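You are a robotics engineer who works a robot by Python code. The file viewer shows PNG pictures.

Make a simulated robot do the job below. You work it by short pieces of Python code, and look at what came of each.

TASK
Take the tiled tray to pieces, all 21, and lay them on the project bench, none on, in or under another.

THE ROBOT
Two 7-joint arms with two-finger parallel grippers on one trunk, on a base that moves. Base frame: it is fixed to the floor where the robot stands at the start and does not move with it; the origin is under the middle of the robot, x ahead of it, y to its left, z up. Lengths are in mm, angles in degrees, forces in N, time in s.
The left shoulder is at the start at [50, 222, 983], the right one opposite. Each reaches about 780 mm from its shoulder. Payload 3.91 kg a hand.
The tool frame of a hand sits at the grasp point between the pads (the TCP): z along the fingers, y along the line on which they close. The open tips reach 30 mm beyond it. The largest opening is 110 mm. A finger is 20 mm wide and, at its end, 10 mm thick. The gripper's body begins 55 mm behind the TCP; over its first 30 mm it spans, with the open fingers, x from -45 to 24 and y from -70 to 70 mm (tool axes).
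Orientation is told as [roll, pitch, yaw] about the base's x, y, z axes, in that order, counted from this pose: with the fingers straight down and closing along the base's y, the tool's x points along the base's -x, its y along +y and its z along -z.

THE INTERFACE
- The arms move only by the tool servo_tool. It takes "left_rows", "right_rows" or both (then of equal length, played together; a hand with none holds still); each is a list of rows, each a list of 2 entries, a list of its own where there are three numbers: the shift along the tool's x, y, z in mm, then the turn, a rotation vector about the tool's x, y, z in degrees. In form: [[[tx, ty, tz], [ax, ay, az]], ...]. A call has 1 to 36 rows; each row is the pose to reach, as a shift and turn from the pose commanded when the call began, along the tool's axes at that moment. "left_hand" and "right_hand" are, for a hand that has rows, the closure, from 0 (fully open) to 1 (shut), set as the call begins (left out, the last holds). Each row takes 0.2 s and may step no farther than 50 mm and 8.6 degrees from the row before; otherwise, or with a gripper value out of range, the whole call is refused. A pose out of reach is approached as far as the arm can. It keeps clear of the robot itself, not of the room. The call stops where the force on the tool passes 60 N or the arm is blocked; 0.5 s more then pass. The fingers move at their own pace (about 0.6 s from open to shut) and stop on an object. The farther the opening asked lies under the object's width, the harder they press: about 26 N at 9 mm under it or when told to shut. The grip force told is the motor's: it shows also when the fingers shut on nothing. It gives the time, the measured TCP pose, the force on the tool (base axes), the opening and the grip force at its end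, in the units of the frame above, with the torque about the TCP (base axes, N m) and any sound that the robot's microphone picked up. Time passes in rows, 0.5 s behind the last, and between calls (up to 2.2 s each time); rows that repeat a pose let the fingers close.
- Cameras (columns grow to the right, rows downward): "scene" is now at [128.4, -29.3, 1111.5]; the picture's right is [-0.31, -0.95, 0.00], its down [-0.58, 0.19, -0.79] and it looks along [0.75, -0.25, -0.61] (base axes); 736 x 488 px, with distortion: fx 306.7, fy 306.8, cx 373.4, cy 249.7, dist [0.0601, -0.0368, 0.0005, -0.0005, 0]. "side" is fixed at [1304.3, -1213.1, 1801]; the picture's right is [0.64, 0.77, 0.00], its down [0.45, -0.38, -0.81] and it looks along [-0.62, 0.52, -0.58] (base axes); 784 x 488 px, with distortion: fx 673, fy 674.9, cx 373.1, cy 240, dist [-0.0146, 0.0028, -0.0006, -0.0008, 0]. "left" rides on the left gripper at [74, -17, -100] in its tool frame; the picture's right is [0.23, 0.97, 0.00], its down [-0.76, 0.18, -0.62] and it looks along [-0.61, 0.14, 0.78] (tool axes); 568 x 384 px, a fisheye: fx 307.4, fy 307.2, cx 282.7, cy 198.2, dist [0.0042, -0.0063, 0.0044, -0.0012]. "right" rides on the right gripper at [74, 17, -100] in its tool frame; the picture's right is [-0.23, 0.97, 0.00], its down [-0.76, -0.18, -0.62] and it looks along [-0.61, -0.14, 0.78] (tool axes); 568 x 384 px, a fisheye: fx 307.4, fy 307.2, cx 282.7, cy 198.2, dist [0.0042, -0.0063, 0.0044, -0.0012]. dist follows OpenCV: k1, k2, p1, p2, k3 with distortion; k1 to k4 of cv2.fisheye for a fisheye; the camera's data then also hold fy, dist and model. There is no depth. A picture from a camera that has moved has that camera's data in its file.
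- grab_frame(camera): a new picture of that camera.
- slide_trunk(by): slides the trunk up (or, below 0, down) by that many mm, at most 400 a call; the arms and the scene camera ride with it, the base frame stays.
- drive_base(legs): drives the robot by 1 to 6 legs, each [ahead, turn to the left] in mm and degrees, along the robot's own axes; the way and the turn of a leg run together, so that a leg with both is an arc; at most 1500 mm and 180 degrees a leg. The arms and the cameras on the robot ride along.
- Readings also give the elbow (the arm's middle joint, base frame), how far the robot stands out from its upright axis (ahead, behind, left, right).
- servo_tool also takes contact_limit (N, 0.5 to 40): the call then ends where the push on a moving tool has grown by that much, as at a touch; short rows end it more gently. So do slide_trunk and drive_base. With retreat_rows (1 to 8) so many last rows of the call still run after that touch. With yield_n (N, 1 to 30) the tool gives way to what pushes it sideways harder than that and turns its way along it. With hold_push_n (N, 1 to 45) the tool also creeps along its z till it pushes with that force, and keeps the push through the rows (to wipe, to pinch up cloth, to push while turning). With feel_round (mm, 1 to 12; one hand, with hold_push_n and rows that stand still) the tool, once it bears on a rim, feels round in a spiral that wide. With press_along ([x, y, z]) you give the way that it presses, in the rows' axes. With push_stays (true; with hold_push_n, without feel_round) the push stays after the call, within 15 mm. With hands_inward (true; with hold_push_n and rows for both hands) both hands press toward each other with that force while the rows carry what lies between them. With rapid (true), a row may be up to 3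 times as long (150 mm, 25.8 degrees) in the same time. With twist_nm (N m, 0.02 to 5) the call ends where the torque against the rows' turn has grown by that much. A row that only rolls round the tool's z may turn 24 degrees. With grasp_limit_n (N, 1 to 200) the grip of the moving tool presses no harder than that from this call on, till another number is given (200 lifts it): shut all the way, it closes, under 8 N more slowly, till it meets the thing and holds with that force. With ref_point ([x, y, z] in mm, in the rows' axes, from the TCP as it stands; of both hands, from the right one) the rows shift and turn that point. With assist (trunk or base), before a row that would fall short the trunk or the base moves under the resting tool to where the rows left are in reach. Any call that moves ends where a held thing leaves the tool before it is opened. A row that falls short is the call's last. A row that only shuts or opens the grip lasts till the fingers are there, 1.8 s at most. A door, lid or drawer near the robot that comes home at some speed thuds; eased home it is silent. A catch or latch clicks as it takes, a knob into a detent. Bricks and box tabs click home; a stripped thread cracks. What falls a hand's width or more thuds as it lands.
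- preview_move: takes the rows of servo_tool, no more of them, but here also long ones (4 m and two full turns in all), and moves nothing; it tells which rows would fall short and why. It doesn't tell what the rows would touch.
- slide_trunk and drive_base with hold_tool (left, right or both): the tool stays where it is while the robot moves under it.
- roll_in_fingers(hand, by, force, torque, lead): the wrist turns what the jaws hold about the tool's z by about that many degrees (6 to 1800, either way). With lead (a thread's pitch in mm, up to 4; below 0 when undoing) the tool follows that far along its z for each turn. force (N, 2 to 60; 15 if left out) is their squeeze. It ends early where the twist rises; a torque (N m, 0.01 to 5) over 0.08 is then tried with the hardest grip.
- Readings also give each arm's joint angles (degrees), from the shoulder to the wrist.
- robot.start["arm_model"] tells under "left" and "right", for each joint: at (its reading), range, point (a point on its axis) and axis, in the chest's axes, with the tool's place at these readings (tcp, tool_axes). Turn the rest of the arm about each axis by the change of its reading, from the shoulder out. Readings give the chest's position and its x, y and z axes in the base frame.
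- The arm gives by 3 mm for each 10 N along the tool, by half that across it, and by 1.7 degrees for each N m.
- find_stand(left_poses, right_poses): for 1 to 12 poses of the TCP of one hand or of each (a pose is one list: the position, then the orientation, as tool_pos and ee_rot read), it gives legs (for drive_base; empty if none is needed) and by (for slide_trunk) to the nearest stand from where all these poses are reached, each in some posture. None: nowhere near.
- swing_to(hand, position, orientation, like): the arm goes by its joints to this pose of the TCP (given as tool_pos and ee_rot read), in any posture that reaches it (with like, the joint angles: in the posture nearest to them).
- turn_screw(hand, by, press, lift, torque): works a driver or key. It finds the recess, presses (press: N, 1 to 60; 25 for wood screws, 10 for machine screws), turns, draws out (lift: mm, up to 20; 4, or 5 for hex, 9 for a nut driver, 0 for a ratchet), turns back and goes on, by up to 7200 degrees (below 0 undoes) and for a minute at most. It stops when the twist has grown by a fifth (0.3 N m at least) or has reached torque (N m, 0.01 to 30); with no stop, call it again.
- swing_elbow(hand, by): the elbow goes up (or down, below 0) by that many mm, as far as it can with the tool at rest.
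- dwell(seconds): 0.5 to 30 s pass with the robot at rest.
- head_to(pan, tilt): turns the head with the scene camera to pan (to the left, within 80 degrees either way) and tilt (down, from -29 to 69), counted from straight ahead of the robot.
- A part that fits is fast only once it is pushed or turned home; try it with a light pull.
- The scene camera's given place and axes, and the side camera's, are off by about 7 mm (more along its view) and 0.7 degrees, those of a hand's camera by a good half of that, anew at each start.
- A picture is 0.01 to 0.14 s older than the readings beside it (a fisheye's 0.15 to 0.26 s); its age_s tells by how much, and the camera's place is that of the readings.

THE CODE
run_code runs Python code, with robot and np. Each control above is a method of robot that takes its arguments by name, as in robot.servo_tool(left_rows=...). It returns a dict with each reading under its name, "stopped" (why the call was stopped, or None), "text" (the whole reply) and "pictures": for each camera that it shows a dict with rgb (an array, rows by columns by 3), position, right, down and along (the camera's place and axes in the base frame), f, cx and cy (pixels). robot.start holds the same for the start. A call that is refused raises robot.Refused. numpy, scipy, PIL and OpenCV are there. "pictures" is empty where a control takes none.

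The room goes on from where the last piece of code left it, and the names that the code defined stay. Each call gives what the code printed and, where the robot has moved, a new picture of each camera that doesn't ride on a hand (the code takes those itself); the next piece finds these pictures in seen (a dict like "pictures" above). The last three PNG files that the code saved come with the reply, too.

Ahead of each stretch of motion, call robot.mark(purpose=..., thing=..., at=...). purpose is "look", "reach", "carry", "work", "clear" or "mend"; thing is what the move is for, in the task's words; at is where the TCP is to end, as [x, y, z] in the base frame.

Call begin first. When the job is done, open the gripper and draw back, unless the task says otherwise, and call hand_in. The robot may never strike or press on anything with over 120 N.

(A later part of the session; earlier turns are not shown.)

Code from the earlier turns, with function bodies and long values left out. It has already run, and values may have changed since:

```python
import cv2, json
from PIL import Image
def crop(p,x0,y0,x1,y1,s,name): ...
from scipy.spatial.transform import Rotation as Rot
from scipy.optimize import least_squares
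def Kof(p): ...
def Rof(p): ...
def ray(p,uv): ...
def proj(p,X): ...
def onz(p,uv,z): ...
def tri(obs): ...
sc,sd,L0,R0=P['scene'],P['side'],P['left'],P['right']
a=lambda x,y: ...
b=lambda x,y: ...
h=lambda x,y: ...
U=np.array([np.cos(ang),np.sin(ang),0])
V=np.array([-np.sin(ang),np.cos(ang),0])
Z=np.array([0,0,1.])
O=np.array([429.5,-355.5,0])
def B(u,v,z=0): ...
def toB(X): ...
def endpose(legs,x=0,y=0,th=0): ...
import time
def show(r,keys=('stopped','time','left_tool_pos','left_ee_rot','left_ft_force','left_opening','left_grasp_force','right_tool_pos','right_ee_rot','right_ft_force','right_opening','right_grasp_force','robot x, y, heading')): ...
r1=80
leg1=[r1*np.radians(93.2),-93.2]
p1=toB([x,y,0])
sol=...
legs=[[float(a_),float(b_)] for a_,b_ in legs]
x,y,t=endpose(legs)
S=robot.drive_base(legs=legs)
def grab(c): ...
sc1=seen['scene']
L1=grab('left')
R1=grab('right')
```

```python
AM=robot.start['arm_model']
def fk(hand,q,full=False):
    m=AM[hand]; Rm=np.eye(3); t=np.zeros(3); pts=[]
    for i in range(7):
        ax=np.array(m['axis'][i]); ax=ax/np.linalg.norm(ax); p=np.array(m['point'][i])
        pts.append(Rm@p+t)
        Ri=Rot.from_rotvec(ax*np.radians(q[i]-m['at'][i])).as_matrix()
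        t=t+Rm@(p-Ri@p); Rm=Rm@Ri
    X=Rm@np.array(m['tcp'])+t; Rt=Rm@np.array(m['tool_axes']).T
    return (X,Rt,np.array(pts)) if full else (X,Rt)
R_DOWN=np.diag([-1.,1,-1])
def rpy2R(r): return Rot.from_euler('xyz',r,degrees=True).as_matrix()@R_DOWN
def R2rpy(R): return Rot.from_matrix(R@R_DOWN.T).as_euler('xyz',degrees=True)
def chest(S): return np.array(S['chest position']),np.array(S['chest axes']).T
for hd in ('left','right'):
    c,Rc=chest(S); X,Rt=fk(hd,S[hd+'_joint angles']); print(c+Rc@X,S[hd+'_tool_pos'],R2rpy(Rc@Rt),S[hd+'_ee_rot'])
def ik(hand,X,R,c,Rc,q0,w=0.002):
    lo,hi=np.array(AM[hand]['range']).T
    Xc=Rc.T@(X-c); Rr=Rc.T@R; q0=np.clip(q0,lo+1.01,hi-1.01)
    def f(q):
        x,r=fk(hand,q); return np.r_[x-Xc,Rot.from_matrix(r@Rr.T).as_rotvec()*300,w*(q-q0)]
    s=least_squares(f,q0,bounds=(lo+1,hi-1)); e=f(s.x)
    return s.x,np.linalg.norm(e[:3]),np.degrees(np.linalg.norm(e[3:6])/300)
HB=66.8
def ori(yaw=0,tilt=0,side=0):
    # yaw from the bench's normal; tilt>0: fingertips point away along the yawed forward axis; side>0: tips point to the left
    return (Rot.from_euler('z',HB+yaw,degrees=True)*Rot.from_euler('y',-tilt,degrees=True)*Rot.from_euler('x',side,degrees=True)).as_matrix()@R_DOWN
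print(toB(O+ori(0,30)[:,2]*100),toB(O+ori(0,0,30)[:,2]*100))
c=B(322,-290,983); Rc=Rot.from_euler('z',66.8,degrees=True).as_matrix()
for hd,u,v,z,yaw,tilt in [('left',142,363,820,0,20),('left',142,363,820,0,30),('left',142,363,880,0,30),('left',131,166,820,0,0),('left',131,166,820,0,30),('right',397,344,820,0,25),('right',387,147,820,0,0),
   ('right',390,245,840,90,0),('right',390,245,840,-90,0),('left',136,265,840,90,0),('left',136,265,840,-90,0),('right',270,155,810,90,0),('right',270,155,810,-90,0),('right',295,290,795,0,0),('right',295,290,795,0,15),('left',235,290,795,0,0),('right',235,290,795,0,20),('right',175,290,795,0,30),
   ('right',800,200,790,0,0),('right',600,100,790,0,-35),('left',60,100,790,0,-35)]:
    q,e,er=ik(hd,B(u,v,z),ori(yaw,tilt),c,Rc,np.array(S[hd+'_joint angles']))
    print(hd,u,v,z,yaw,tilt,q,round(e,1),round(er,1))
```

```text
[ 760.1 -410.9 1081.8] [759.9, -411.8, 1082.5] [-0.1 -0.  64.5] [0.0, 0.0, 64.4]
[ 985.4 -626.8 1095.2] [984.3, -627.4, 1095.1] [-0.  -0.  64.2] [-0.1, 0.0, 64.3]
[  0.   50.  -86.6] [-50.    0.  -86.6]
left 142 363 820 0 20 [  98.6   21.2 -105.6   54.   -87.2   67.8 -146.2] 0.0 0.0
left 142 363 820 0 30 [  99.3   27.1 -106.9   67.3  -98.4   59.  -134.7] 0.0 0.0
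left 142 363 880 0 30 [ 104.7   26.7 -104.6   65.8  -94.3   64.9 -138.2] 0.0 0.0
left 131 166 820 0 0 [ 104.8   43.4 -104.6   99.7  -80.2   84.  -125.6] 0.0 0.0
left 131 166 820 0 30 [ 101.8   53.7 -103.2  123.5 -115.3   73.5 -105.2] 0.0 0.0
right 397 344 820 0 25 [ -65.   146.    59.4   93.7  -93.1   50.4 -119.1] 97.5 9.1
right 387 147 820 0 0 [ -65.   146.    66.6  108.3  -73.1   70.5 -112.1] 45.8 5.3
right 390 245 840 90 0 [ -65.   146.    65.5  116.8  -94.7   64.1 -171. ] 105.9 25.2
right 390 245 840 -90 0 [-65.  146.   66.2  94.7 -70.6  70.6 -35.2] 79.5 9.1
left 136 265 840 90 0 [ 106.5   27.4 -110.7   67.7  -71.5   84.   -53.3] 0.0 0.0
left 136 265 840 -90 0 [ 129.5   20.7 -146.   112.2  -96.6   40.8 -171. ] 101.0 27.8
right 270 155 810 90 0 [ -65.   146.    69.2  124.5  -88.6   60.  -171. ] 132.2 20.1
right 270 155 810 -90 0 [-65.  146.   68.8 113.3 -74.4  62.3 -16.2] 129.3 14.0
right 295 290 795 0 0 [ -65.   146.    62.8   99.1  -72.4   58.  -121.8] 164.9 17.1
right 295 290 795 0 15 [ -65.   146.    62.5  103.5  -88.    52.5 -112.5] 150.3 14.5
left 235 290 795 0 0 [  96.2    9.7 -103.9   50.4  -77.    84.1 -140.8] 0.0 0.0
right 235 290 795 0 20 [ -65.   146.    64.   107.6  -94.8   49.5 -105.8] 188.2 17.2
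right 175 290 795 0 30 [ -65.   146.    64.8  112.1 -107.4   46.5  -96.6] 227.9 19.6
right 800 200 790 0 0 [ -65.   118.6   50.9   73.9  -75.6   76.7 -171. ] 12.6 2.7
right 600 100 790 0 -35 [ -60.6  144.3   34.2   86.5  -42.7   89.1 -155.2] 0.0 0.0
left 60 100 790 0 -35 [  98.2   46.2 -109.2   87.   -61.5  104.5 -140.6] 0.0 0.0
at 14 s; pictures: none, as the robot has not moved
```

```python
rng=np.random.default_rng(0)
def iks(hd,X,R,c,Rc,n=40):
    lo,hi=np.array(AM[hd]['range']).T; out=[]
    for i in range(n):
        q,e,er=ik(hd,X,R,c,Rc,lo+(hi-lo)*rng.random(7))
        if e<0.5 and er<0.3:
            el=fk(hd,q,True)[2][3]; out.append((q,el,np.min(np.minimum(q-lo,hi-q))))
    return out
o=iks('right',B(390,150,880),ori(0,20),c,Rc,60)
for q,el,m in sorted(o,key=lambda t:t[1][2]): print(q,el,round(m))
```

```text
[  76.    22.3  -59.2  110.3   64.  -114.    73.8] [ 326.1 -319.1  -58.3] 1
[  76.    22.3  -59.2  110.3   64.  -114.    73.8] [ 326.1 -319.1  -58.3] 1
[  76.    22.3  -59.2  110.3   64.  -114.    73.8] [ 326.1 -319.1  -58.3] 1
[  76.    22.3  -59.2  110.3   64.  -114.    73.8] [ 326.1 -319.1  -58.3] 1
[  76.    22.3  -59.2  110.3   64.  -114.    73.8] [ 326.1 -319.1  -58.3] 1
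[  76.    22.3  -59.2  110.3   64.  -114.    73.8] [ 326.1 -319.1  -58.3] 1
[  80.1   24.3  -64.   110.3   67.6 -110.    75.7] [ 326.  -328.3  -39.3] 5
[  90.7   27.8  -76.1  110.3 -104.5  100.  -100.9] [ 322.3 -343.7    8.3] 15
[  95.1   28.6  -81.1  110.3 -101.7   96.   -99.9] [ 319.5 -347.1   27.4] 19
[100.4  29.1 -87.  110.3  81.6 -91.4  80.9] [ 315.3 -349.3   49.7] 24
[110.   28.7 -97.7 110.3  87.3 -82.8  81.8] [ 305.3 -347.8   89.8] 32
[ 113.9   28.1 -102.1  110.3   89.7  -79.2   81.9] [ 300.2 -345.1  106.1] 34
[ 114.3   28.  -102.6  110.3  -90.1   78.8  -98.1] [ 299.7 -344.8  107.7] 34
[ 116.9   27.4 -105.6  110.3   91.6  -76.3   81.8] [ 295.9 -342.2  118.9] 34
[ 120.7   26.4 -109.9  110.3  -85.9   72.6  -98.4] [ 289.9 -337.4  134.7] 34
[ 123.5   25.4 -113.   110.3  -84.1   69.9  -98.6] [ 285.2 -333.1  146.2] 34
[ 123.9   25.2 -113.5  110.3   96.3  -69.5   81.3] [ 284.4 -332.4  148. ] 33
[ 124.8   24.9 -114.5  110.3  -83.1   68.6  -98.8] [ 282.9 -330.8  151.5] 32
[ 140.9   14.5 -133.5  110.3  112.5  -50.3   75.7] [ 244.6 -282.7  217.8] 13
[ 150.7    3.1 -146.   110.3  -48.7   37.1 -116.1] [ 210.4 -227.1  251.4] 1
[ 150.7    3.1 -146.   110.3  131.4  -37.2   63.9] [ 210.4 -227.   251.5] 1
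at 14 s; pictures: none, as the robot has not moved
```

```python
robot.mark(purpose='reach',thing='tiled tray',at=[float(q) for q in B(310,186,1083)])
S=robot.drive_base(legs=[[110,2.3]])
show(S); print(S.get('cut short')); print(toB(list(S['robot x, y, heading'][:2])+[0]))
robot.mark(purpose='look',thing='tiled tray',at=S['left_tool_pos'])
S=robot.head_to(pan=-5,tilt=42)
print(S['text'])
sc2=grab('scene');sd2=grab('side');L2=grab('left'); R2=grab('right')
crop(L2,0,0,568,384,2,'a.png'); crop(R2,0,0,568,384,2,'b.png')
```

```text
stopped : None
time : 15.1
left_tool_pos : [786.3, -308.4, 1081.6]
left_ee_rot : [0.0, 0.0, 66.7]
left_ft_force : [-0.1, 0.1, 0.0]
left_opening : 110.2
left_grasp_force : 0.1
right_tool_pos : [1019.5, -514.6, 1094.6]
right_ee_rot : [0.0, 0.0, 66.6]
right_ft_force : [0.0, 0.0, 0.6]
right_opening : 110.1
right_grasp_force : 0.1
robot x, y, heading : [608.0, -750.5, 66.7]
None
[ 319.7 -292.7    0. ]
time: 16.2
left_tool_pos: [786.3, -307.9, 1081.8]
left_ee_rot: [0.0, 0.0, 66.7]
left_ft_force: [0.4, 0.0, -0.2]
left_wrist_torque: [-0.01, 0.02, 0.01]
left_opening: 110.2
left_grasp_force: 0.0
left_joint angles: [124.7, 0.1, -91.4, 45.1, -63.1, 112.8, -129.8]
left_elbow: [538.5, -401.4, 1153.2]
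right_tool_pos: [1019.7, -514.3, 1094.7]
right_ee_rot: [0.0, 0.0, 66.6]
right_ft_force: [-0.3, 0.8, 0.5]
right_wrist_torque: [0.02, -0.03, 0.02]
right_opening: 110.1
right_grasp_force: 0.1
right_joint angles: [-16.9, 139.1, 42.2, 87.4, -42.8, 103.8, -150.5]
right_elbow: [1035.1, -788.0, 1202.3]
trunk travel left (down, up): [-225.0, 257.0]
robot x, y, heading: [608.2, -750.0, 66.7]
stands out: [525.0, 293.0, 293.0, 481.0]
chest position: [609.3, -749.9, 983.6]
chest axes: [[0.3973, 0.9177, 0.0], [-0.9177, 0.3973, 0.0], [0.0, 0.0, 1.0]]
head pan, tilt: [-5.0, 42.0]
at 16 s; pictures: scene, side, a.png, b.png
```

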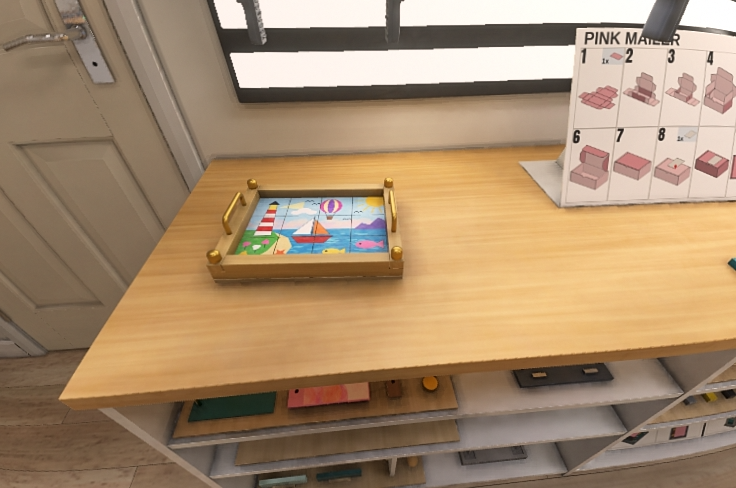

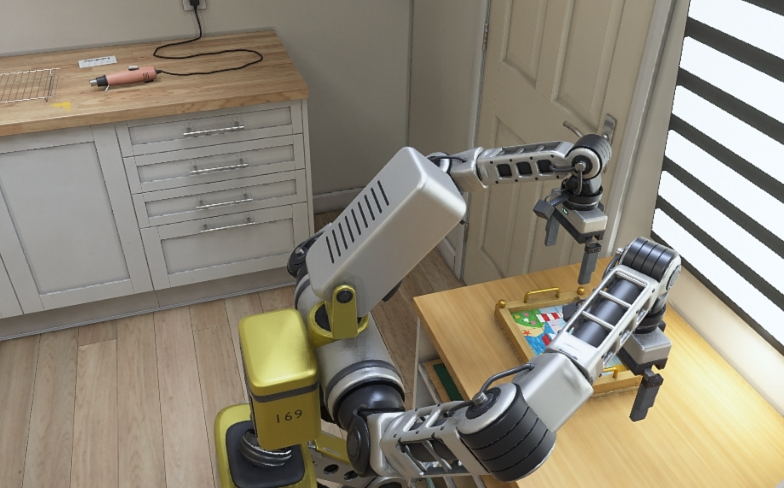

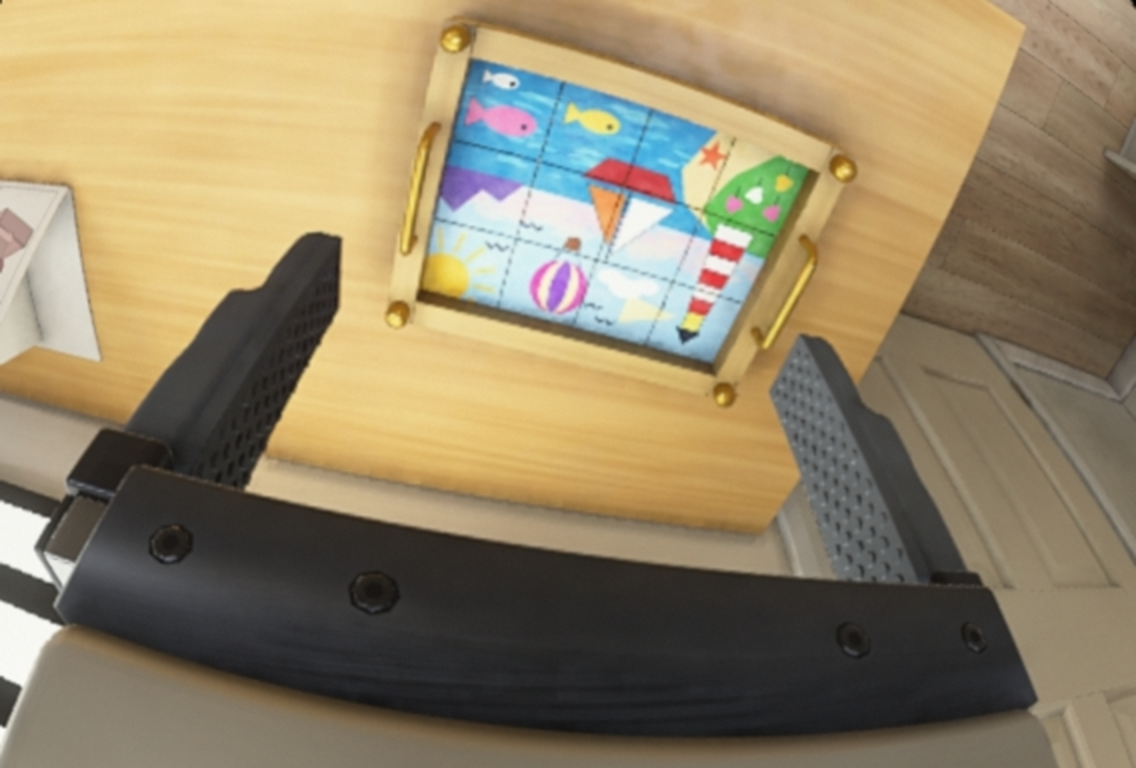

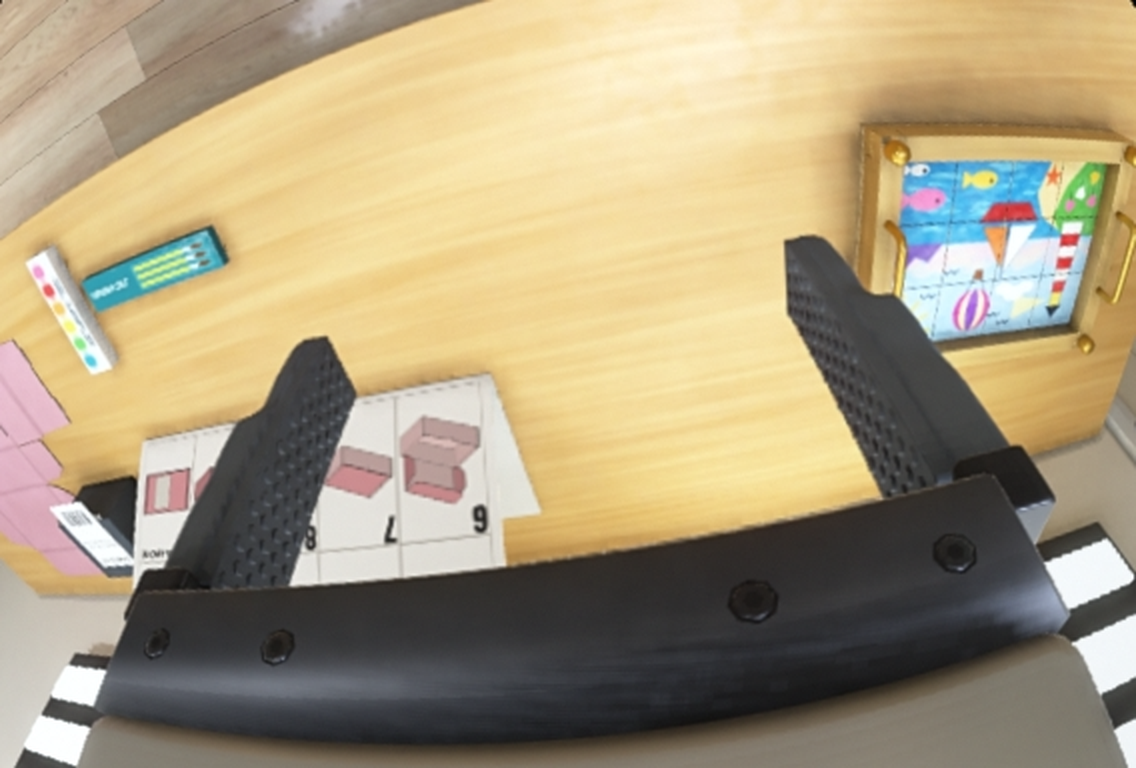

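```python
from PIL import ImageDraw
def sheet(items,name,half=14,s=9,cols=6):
    # items: (pic, uv, label)
    n=len(items); rows=(n+cols-1)//cols; w=2*half*s
    im=Image.new('RGB',(cols*w,rows*w))
    for i,(p,uv,lab) in enumerate(items):
        M=np.array([[s,0,w/2-0.5-s*uv[0]],[0,s,w/2-0.5-s*uv[1]]],float)
        t=Image.fromarray(cv2.warpAffine(p['rgb'],M,(w,w),flags=cv2.INTER_CUBIC)); d=ImageDraw.Draw(t)
        d.line([(w/2-6,w/2),(w/2+6,w/2)],fill=(255,0,0));d.line([(w/2,w/2-6),(w/2,w/2+6)],fill=(255,0,0)); d.text((3,3),lab,fill=(0,0,255))
        im.paste(t,((i%cols)*w,(i//cols)*w))
    im.save(name)
obs={'A':[(L1,h(813,300)),(L2,h(842,169)),(sc2,(213.5,256)),(sc1,(100+120/5-.5,170+521/5-.5)),(sd,b(190,260)),(sc,a(628,942)),(L0,h(181,240)),(R0,h(671,384))],
'B':[(L1,h(712,486)),(L2,h(724,394)),(R1,h(1081,413)),(R2,h(1086,343)),(sc2,(252,184)),(sc1,(100+282/5-.5,170+191/5-.5)),(sd,b(665,183)),(sc,a(143,905)),(L0,h(394,376))],
'C':[(L1,h(460,212)),(L2,h(455,38)),(R1,h(917,285)),(R2,h(897,153)),(sc2,(396,253)),(sc1,(100+1020/5-.5,170+369/5-.5)),(sd,b(490,762)),(sc,a(662,695))],
'D':[(L1,h(425,434)),(L2,h(398,314)),(sc2,(388.5,182.5)),(sc1,(100+964/5-.5,170+106/5-.5)),(sd,b(1027,657)),(sc,a(293,677))]}
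for k,o in obs.items():
    X,e=tri(o); print(k,toB(X),e)
sheet([(p,uv,k) for k,o in obs.items() for p,uv in o],'a.png',half=12,s=8,cols=8)
crop(sc2,195,165,415,295,6,'b.png')
```

```text
A [130.  169.  808.2] [[-3.2, -3.6], [-2.1, -4.3], [-4.7, 1.8], [-5.2, 2.2], [2.6, -1.9], [-2.5, -0.6], [-0.6, 0.5], [1.2, 1.2]]
B [143.8 366.2 807.8] [[-3.6, -3.2], [-2.6, -3.1], [1.4, -0.3], [1.1, 0.3], [-3.0, 0.8], [-2.8, 1.3], [4.1, -1.6], [-1.9, -0.6], [-2.0, 0.1]]
C [386.1 153.7 808.7] [[-4.5, -3.8], [-3.3, -2.3], [1.3, -2.8], [1.1, -1.4], [-2.4, 0.5], [-2.3, 0.6], [3.2, -1.4], [-2.4, 0.1]]
D [397.5 347.5 810.6] [[-3.5, -3.9], [-2.0, -3.6], [-3.1, 0.4], [-2.5, 0.5], [2.9, -1.9], [-1.0, -1.0]]
at 16 s; pictures: a.png, b.png
```

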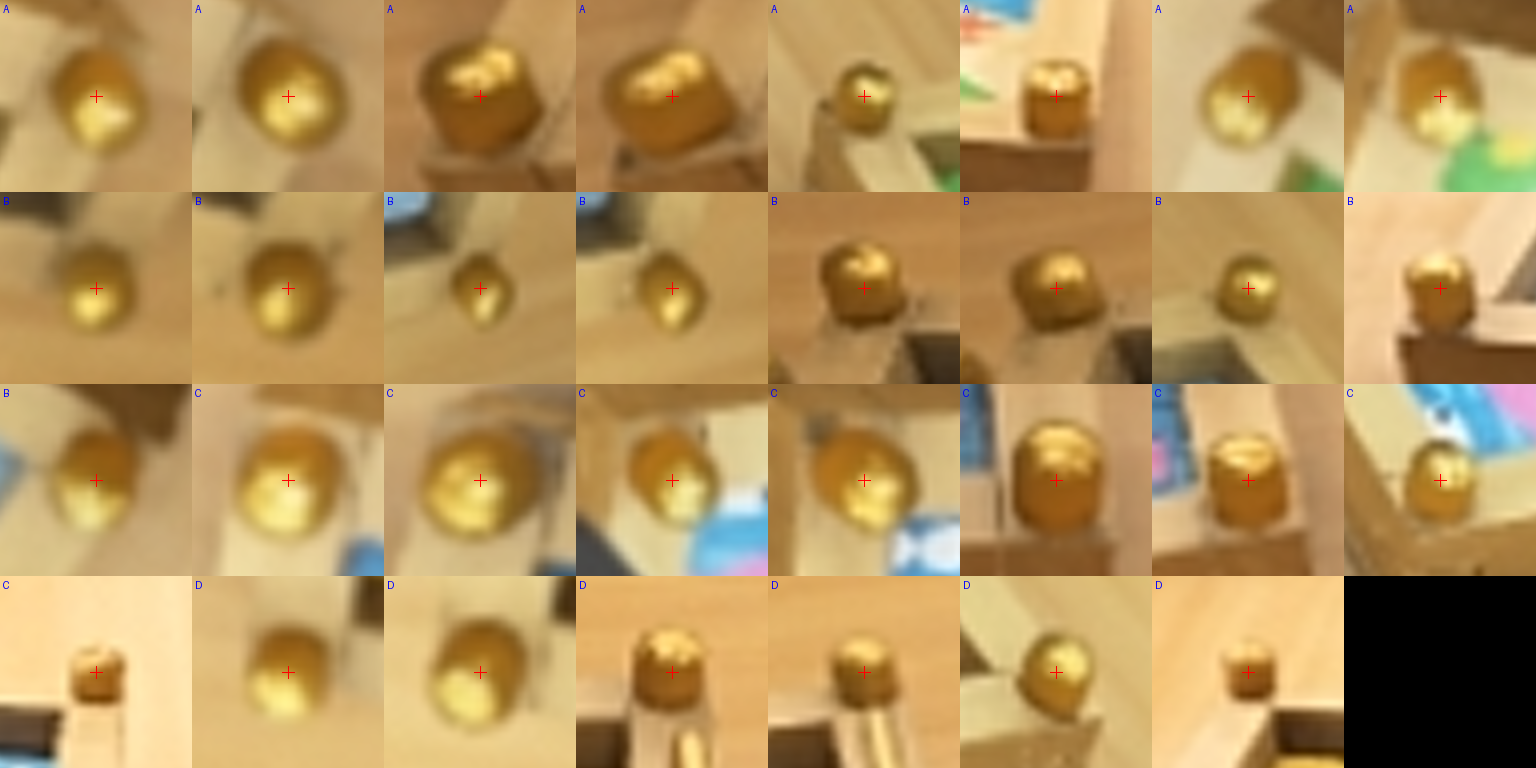

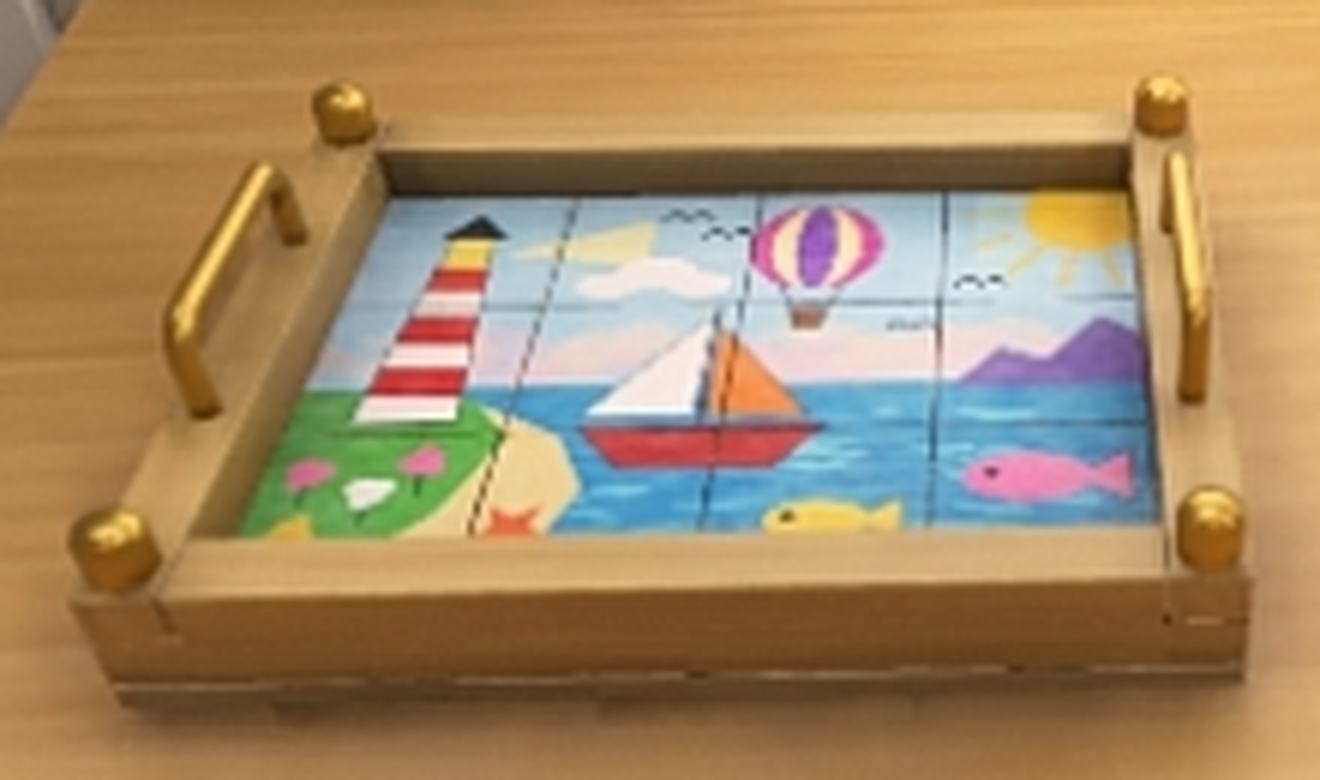

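```python
from scipy.spatial.transform import Slerp
def pose(hd,s=None):
    s=s or S
    return np.array(s[hd+'_tool_pos'],float),rpy2R(s[hd+'_ee_rot'])
def dense(P0,R0,wps,blend=25):
    # wps: list of (pos,R[,speed mm/row[,blend]]) ; returns dense pos, rot, speed
    pts=[np.array(P0,float)]+[np.array(w[0],float) for w in wps]
    Rs=[Rot.from_matrix(R0)]+[Rot.from_matrix(w[1]) for w in wps]
    sp=[w[2] if len(w)>2 and w[2] else 42 for w in wps]
    bl=[w[3] if len(w)>3 else blend for w in wps]
    n=len(wps)
    Ls=[max(np.linalg.norm(pts[i+1]-pts[i]),np.degrees((Rs[i+1]*Rs[i].inv()).magnitude())*2,1e-3) for i in range(n)]
    def at(i,f): return pts[i]+(pts[i+1]-pts[i])*f, Rot.from_rotvec((Rs[i+1]*Rs[i].inv()).as_rotvec()*f)*Rs[i]
    def mix(a_,b_,f): return a_[0]+(b_[0]-a_[0])*f, Rot.from_rotvec((b_[1]*a_[1].inv()).as_rotvec()*f)*a_[1]
    out=[];f0=0
    for i in range(n):
        r=min(bl[i],0.48*Ls[i],0.48*Ls[i+1]) if i<n-1 else 0
        f1=1-r/Ls[i]
        for f in np.linspace(f0,f1,max(2,int(Ls[i]*(f1-f0)/2)+2)): out.append(at(i,f)+(sp[i],))
        if i<n-1:
            f0=r/Ls[i+1]
            if r>0:
                a_,m_,c_=at(i,f1),at(i,1),at(i+1,f0)
                for f in np.linspace(0,1,16)[1:-1]: out.append(mix(mix(a_,m_,f),mix(m_,c_,f),f)+(sp[i]+(sp[i+1]-sp[i])*f,))
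    return out
def timed(out,wmax=7.5,acc=16.):
    Pp=np.array([o[0] for o in out]); Rr=Rot.concatenate([o[1] for o in out]); sp=np.array([o[2] for o in out],float)
    ds=np.linalg.norm(np.diff(Pp,axis=0),axis=1); da=np.degrees((Rr[1:]*Rr[:-1].inv()).magnitude())
    dl=np.maximum(ds,da*42/wmax)+1e-9
    v=np.minimum(42,np.where(ds>1e-6,sp[1:]*dl/np.maximum(ds,1e-6),42))
    for i in range(len(v)): v[i]=min(v[i],np.sqrt((v[i-1] if i else 4)**2+2*acc*dl[i]))
    for i in range(len(v)-1,-1,-1): v[i]=min(v[i],np.sqrt((v[i+1] if i<len(v)-1 else 2)**2+2*acc*dl[i]))
    T=np.r_[0,np.cumsum(dl/v)]
    return Pp,Rr,T
def sample(tm,n):
    Pp,Rr,T=tm; ts=np.linspace(0,T[-1],n+1)[1:]; ts[-1]=T[-1]
    return np.stack([np.interp(ts,T,Pp[:,k]) for k in range(3)],1),Slerp(T,Rr)(np.minimum(ts,T[-1]))
def torows(P0,R0,Ps,Rs):
    return [[[round(float(x),2) for x in R0.T@(p-P0)],[round(float(x),3) for x in np.degrees(Rot.from_matrix(R0.T@r.as_matrix()).as_rotvec())]] for p,r in zip(Ps,Rs)]
LOG=[]
def plan(left=None,right=None,hold=0):
    tm={hd:timed(dense(*pose(hd),w)) for hd,w in (('left',left),('right',right)) if w}
    n=max(1,int(np.ceil(max(t[2][-1] for t in tm.values()))))
    kw={}
    for hd,t in tm.items():
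        rows=torows(*pose(hd),*sample(t,n)); kw[hd+'_rows']=rows+[rows[-1]]*hold
    return kw
def clos(w): return float(np.clip(1-w/110.,0,1))
def st(hd,s=None):
    s=s or S; X,R=pose(hd,s); F=np.array(s[hd+'_ft_force'])
    e=R2rpy(R); e[2]-=HB
    print(f"{hd}: B{toB(X)} rpy{e} F(uvz){np.array([F@U,F@V,F[2]])} open {s[hd+'_opening']} grip {s[hd+'_grasp_force']} q{np.array(s[hd+'_joint angles']).round()}")
STD={'stopped','text','time','pictures','trunk travel left (down, up)','robot x, y, heading','stands out','chest position','chest axes','head pan, tilt'}
def extra(s):
    ex={k:v for k,v in s.items() if k not in STD and not k.startswith(('left_','right_'))}
    if s['stopped'] or ex: print('  !!',s['stopped'],ex)
def go(left=None,right=None,lw=None,rw=None,hold=0,quiet=False,**kw2):
    global S
    kw=plan(left,right,hold)
    if lw is not None: kw['left_hand']=clos(lw)
    if rw is not None: kw['right_hand']=clos(rw)
    n=len(kw.get('left_rows',kw.get('right_rows')))
    assert n<=36,n
    S=robot.servo_tool(**kw,**kw2); LOG.append(S)
    extra(S)
    if not quiet:
        for hd,w in (('left',left),('right',right)):
            if w: st(hd)
    return S
def prev(left=None,right=None):
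    kw=plan(left,right); r=robot.preview_move(**kw); print(len(list(kw.values())[0]),'rows:',r['text'])
def mark(p,t,X): robot.mark(purpose=p,thing=t,at=[round(float(x),1) for x in X])
wl=[(B(130,169,915),ori(-4,0))]
prev(left=wl)
mark('reach','corner pin of the tiled tray',wl[-1][0])
go(left=wl,lw=44)
Xr=B(386,154,915); 
mark('reach','corner pin of the tiled tray',Xr)
try:
    S=robot.swing_to(hand='right',position=Xr.tolist(),orientation=[0,0,HB-4],like=[112,28,-100,95,-75,95,-115])
    extra(S); st('right')
except robot.Refused as e: print('REF',e)
L3=grab('left'); R3=grab('right')
crop(L3,0,0,568,384,2,'a.png'); crop(R3,0,0,568,384,2,'b.png')
```

```text
8 rows: every row is in reach
  !! None {"left joints allow a turn about the tool's z of": [40.0, -320.0]}
left: B[129.5 169.3 915.1] rpy[ 0.   0.  -3.8] F(uvz)[ 0.5 -0.3  0.3] open 43.5 grip 0.0 q[ 115.   41. -102.   94.  -71.   94. -133.]
right: B[386.1 154.4 914.5] rpy[-0.1  0.  -4. ] F(uvz)[ 0.3  0.2 -1. ] open 110.1 grip 0.1 q[ 110.   23.  -94.   89.  -72.   94. -110.]
at 25 s; pictures: scene, side, a.png, b.png
```

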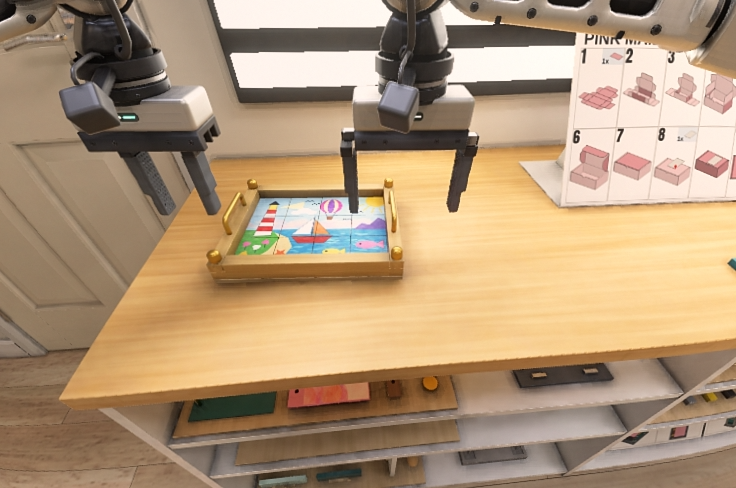

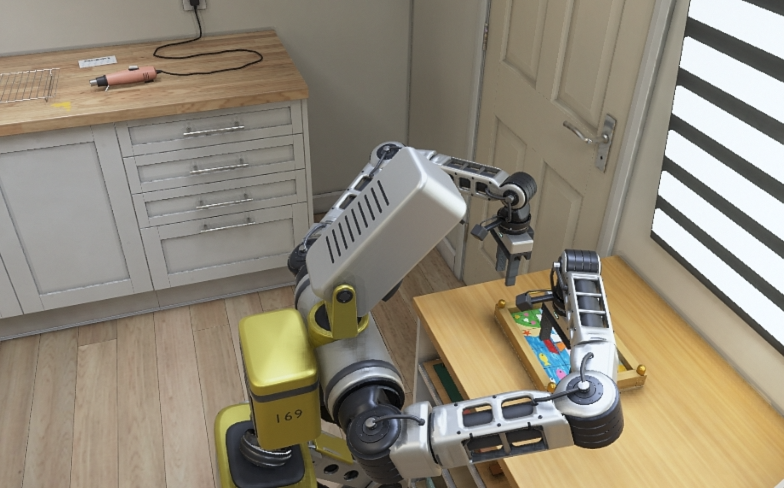

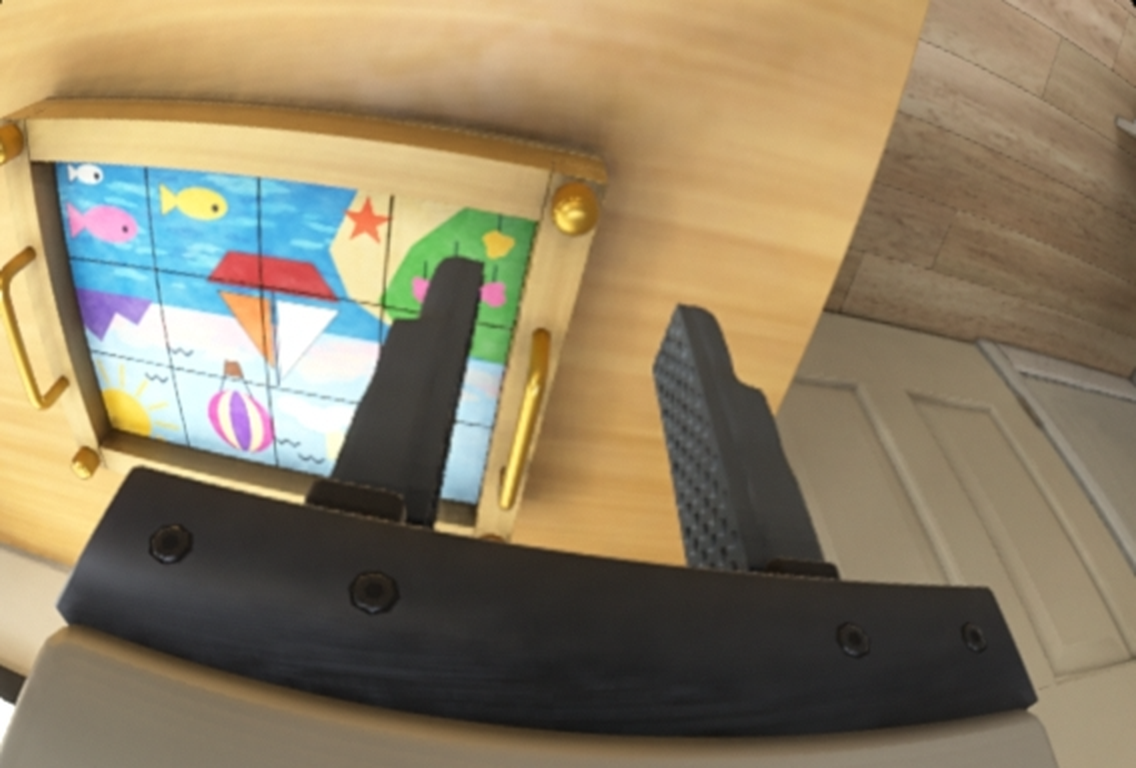

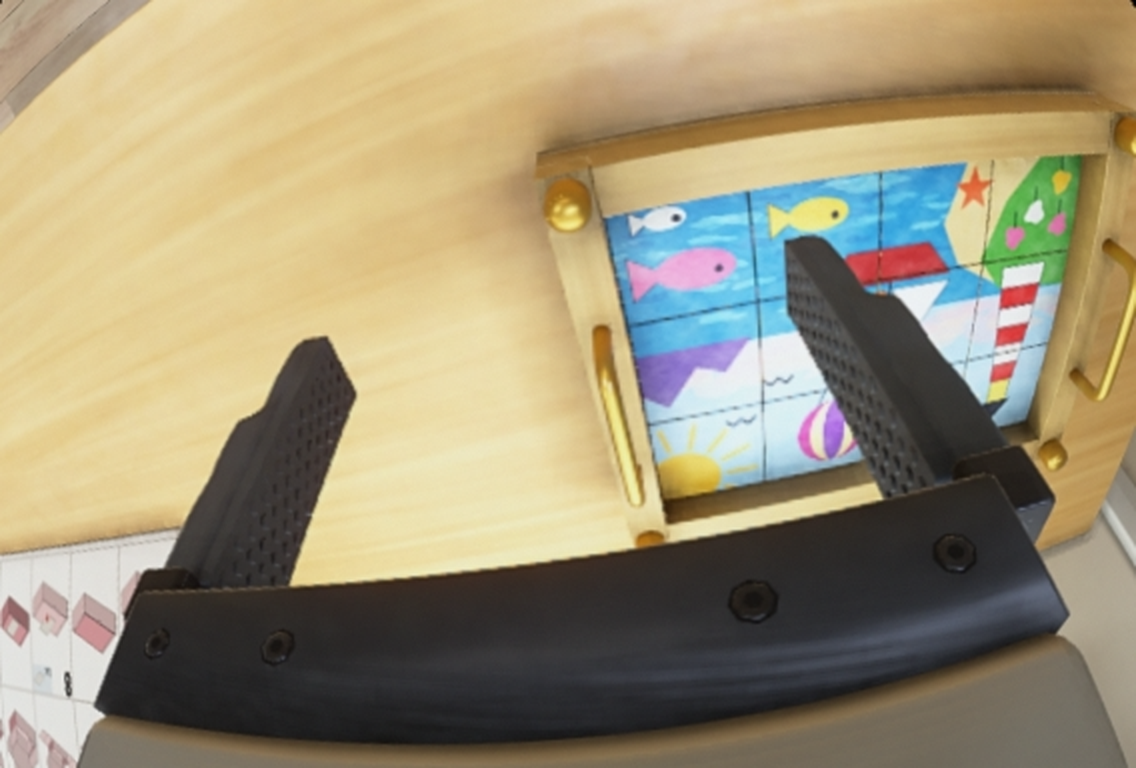

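```python
sc3=seen['scene'];sd3=seen['side'];S3=S
CAL={k:np.zeros(6) for k in ('scene','side','left','right')}
def cal(p,name,d=None):
    d=CAL[name] if d is None else d
    M=Rof(p); M2=Rot.from_rotvec(np.radians(d[3:])).as_matrix()@M
    q=dict(p); q['position']=np.array(p['position'])+M.T@d[:3]; q['right'],q['down'],q['along']=M2; return q
def ortho(p,u0,u1,v0,v1,z,s=2):
    uu,vv=np.meshgrid(u0+(np.arange(int((u1-u0)*s))+.5)/s,v1-(np.arange(int((v1-v0)*s))+.5)/s)
    X=O+uu.reshape(-1,1)*U+vv.reshape(-1,1)*V+Z*z
    uv=proj(p,X).astype(np.float32).reshape(uu.shape+(2,))
    return cv2.remap(p['rgb'],uv[...,0],uv[...,1],cv2.INTER_CUBIC)
print(toB(tri([(L2,h(525,127)),(L3,h(126,229)),(R3,h(719,268)),(sc2,(195+991/6-.5,165+472/6-.5))])[0]))
print(toB(tri([(L2,h(712,155)),(L3,h(367,219)),(R3,h(975,187))])[0]))
views={'sc':(sc,'scene'),'sd':(sd,'side'),'R0':(R0,'right'),'L0':(L0,'left'),'sc1':(sc1,'scene'),'L1':(L1,'left'),'R1':(R1,'right'),'sc2':(sc2,'scene'),'L2':(L2,'left'),'R2':(R2,'right'),'L3':(L3,'left'),'R3':(R3,'right')}
ims=[ortho(p,110,420,130,390,776,1.5) for p,n in views.values()]
Image.fromarray(np.vstack([np.hstack(ims[i:i+4]) for i in (0,4,8)])).save('a.png')
```

```text
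[335.5 210.4 783.2]
[207.8 197.9 783.5]
at 25 s; pictures: a.png
```

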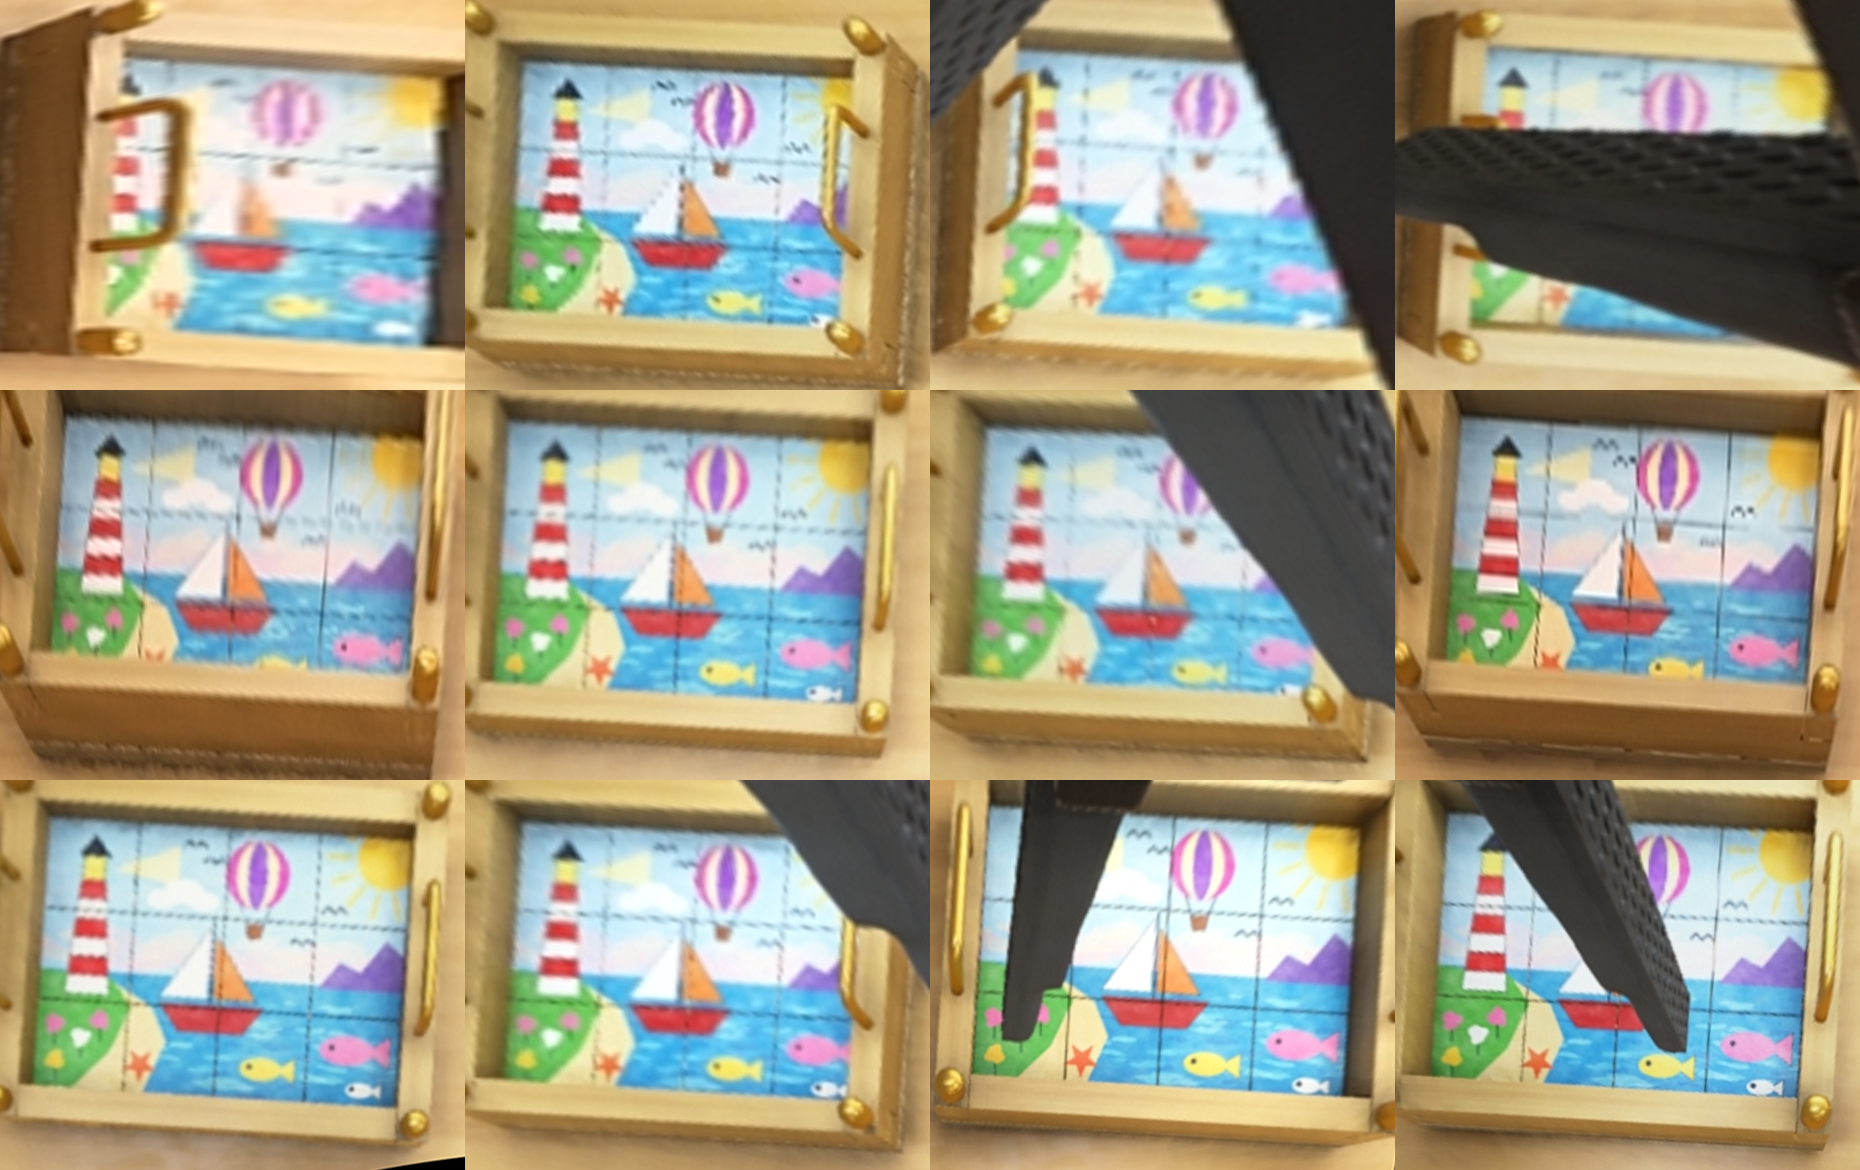

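```python
def bundle(views,feat,ZT,extra_obs,fixed_obs,verbose=True):
    # feat: list of (viewname, point id, uv) on the plane; extra_obs: (view,name,uv,sigma) free points; fixed_obs: (pic,cam,X,uv,sigma)
    vn=list(views); cams=list(CAL); ids=sorted({f[1] for f in feat}); en=sorted({e[1] for e in extra_obs})
    p0={i:np.mean([onz(cal(*views[v]),uv,ZT)[:2] for v,j,uv in feat if j==i],0) for i in ids}
    e0={n:tri([(cal(*views[v]),uv) for v,m,uv,s in extra_obs if m==n])[0] for n in en}
    x0=np.r_[np.concatenate([CAL[k] for k in cams]),np.zeros(6*len(vn)),ZT,np.concatenate([p0[i] for i in ids]),np.concatenate([e0[n] for n in en])]
    nv=24+6*len(vn)
    byv={v:([ids.index(j) for w,j,uv in feat if w==v],np.array([uv for w,j,uv in feat if w==v]).reshape(-1,2)) for v in vn}
    bye={v:([en.index(j) for w,j,uv,s in extra_obs if w==v],np.array([uv for w,j,uv,s in extra_obs if w==v]).reshape(-1,2),np.array([s for w,j,uv,s in extra_obs if w==v])) for v in vn}
    def f(x,parts=False):
        d={k:x[6*i:6*i+6] for i,k in enumerate(cams)}; z=x[nv]; Pp=np.c_[x[nv+1:nv+1+2*len(ids)].reshape(-1,2),np.full(len(ids),z)]; E=x[nv+1+2*len(ids):].reshape(-1,3)
        r=[];pr={}
        for i,v in enumerate(vn):
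            dv=x[24+6*i:30+6*i]; p=cal(views[v][0],None,d[views[v][1]]+dv)
            if len(byv[v][0]): e=(proj(p,Pp[byv[v][0]])-byv[v][1]); r.append(e.ravel()/0.35); pr[v]=np.sqrt((e**2).mean())
            if len(bye[v][0]): e=(proj(p,E[bye[v][0]])-bye[v][1]); r.append((e/bye[v][2][:,None]).ravel()); pr[v+'e']=np.sqrt((e**2).mean())
            r.append(dv/np.array([.7,.7,.7,.08,.08,.08]))
        for j,(p,cn,X,uv,s) in enumerate(fixed_obs):
            e=proj(cal(p,None,d[cn]),X)-uv; r.append(e/s); pr['f%d'%j]=e
        for k in cams: r.append(d[k]/(np.array([4,4,7,.5,.5,.5])*(1 if k in('scene','side') else .6)))
        return (pr,d,z,Pp,E) if parts else np.concatenate(r)
    s=least_squares(f,x0,loss='soft_l1',f_scale=2.,max_nfev=30)
    pr,d,z,Pp,E=f(s.x,True); cov=np.linalg.pinv(s.jac.T@s.jac); sg=np.sqrt(np.diag(cov))
    for k in cams: CAL[k]=d[k].copy()
    if verbose:
        print({k:np.round(v,2) for k,v in pr.items()}); 
        for i,k in enumerate(cams): print(k,np.round(CAL[k],2).tolist(),np.round(sg[6*i:6*i+6],2).tolist())
        print('tile z',round(z,1),round(sg[nv],1))
        for i,n in enumerate(en): print(n,toB(E[i]),sg[nv+1+2*len(ids)+3*i:][:3])
    return z,dict(zip(en,E))
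FP=[(173,340),(171,297),(170,255),(152,228),(186,222),(150,200),(205,200),(230,232),(275,230),(252,262),(282,288),(282,330),(290,196),(345,208),(352,182),(345,258),(370,265),(355,330),(232,340),(205,325),(235,300),(215,240)]
def match(views,ZT,ref='L2',rad=14,hw=13,thr=0.8,s=2):
    u0,u1,v0,v1=100,430,120,400
    im={k:cv2.GaussianBlur(ortho(cal(*w),u0,u1,v0,v1,ZT,s),(0,0),1.2).astype(np.float32) for k,w in views.items()}
    out=[]
    for j,(u,v) in enumerate(FP):
        x=int((u-u0)*s);y=int((v1-v)*s); T=im[ref][y-hw*s:y+hw*s+1,x-hw*s:x+hw*s+1]
        for k in views:
            m=(hw+rad)*s; Wn=im[k][y-m:y+m+1,x-m:x+m+1]
            r=cv2.matchTemplate(Wn,T,cv2.TM_CCOEFF_NORMED); _,mx,_,(ix,iy)=cv2.minMaxLoc(r)
            if mx<thr or min(ix,iy)==0 or max(ix,iy)==r.shape[0]-1: continue
            dx=0.5*(r[iy,ix-1]-r[iy,ix+1])/(r[iy,ix-1]-2*mx+r[iy,ix+1]); dy=0.5*(r[iy-1,ix]-r[iy+1,ix])/(r[iy-1,ix]-2*mx+r[iy+1,ix])
            X=B(u0+(x+ix-rad*s+dx+.5)/s,v1-(y+iy-rad*s+dy+.5)/s,ZT)
            out.append((k,j,proj(cal(*views[k]),X)))
    return out
nm={id(p):k for k,(p,n) in views.items()}
eo=[(nm[id(p)],k,uv,0.7) for k,o in obs.items() for p,uv in o]
eo+=[('L3','A',h(575,209),1.),('R3','C',h(568,205),1.),('L3','D',h(85,462),1.),('R3','B',h(1052,454),1.)]
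eo+=[('sc','bNR',h(1001,557),1),('sd','bNR',(412.5,297.5),1),('L1','bNR',h(997,137),1),('L2','bNR',h(1024,30),1),('sc2','bNR',(59,399.5),1),('R0','bNR',h(492,172),1)]
ZT=782
for it in range(2):
    feat=match(views,ZT,rad=14 if it==0 else 5); print(len(feat))
    ZT,E=bundle(views,feat,ZT,eo,[],verbose=it==1)
def fingers(w): 
    return [np.array([[-10,s*w/2,30],[10,s*w/2,30],[10,s*(w/2+10),30],[-10,s*(w/2+10),30],[-10,s*w/2,30],[-10,s*w/2,0],[10,s*w/2,0],[10,s*w/2,30]]) for s in (-1,1)]
def overlay(p,lines,box,s,col=(255,0,0)):
    x0,y0,x1,y1=box
    im=Image.fromarray(p['rgb']).crop(box).resize((int((x1-x0)*s),int((y1-y0)*s)),Image.BICUBIC); d=ImageDraw.Draw(im)
    for l in lines:
        uv=(proj(p,np.array(l,float).reshape(-1,3))+.5-[x0,y0])*s
        if len(uv)==1: d.ellipse([uv[0,0]-3,uv[0,1]-3,uv[0,0]+3,uv[0,1]+3],outline=col)
        else: d.line([tuple(q) for q in uv],fill=col)
    return im
def flines(hd,s):
    X,R=pose(hd,s); return [X+f@R.T for f in fingers(s[hd+'_opening'])]
overlay(cal(L3,'left'),flines('left',S3),(190,110,400,220),6).save('a.png')
overlay(cal(R3,'right'),flines('right',S3),(130,100,450,230),5).save('b.png')
overlay(cal(sc3,'scene'),flines('right',S3)+flines('left',S3),(140,160,480,230),5).save('c.png')
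```

```text
181
185
{'sc': np.float64(0.15), 'sce': np.float64(0.47), 'sd': np.float64(0.16), 'sde': np.float64(0.25), 'R0': np.float64(0.1), 'R0e': np.float64(0.36), 'L0': np.float64(0.21), 'L0e': np.float64(0.15), 'sc1': np.float64(0.14), 'sc1e': np.float64(0.38), 'L1': np.float64(0.18), 'L1e': np.float64(0.35), 'R1': np.float64(0.11), 'R1e': np.float64(0.48), 'sc2': np.float64(0.1), 'sc2e': np.float64(0.29), 'L2': np.float64(0.2), 'L2e': np.float64(0.51), 'R2': np.float64(0.09), 'R2e': np.float64(0.31), 'L3': np.float64(0.73), 'L3e': np.float64(0.28), 'R3': np.float64(0.11), 'R3e': np.float64(0.36)}
scene [-5.46, -4.66, 0.11, 0.13, 0.4, 0.18] [1.93, 2.05, 2.16, 0.13, 0.15, 0.12]
side [1.23, -0.63, 0.19, -0.39, -0.3, -0.06] [3.49, 3.49, 4.3, 0.16, 0.15, 0.19]
left [-1.21, -0.06, 2.52, -0.01, -0.09, 0.14] [1.17, 1.54, 2.01, 0.13, 0.12, 0.12]
right [3.86, -0.52, 0.98, 0.19, -0.45, -0.15] [1.37, 1.55, 2.05, 0.12, 0.12, 0.12]
tile z 788.0 2.2
A [127.2 173.4 811.4] [1.  1.1 2.2]
B [139.1 369.  811.3] [0.9 1.  2.3]
C [381.4 157.9 811.8] [1.  1.1 2.3]
D [393.1 353.5 811.9] [1.1 1.2 2.4]
bNR [ -4.8  11.5 761.8] [1.5 1.5 2.4]
at 25 s; pictures: a.png, b.png, c.png
```

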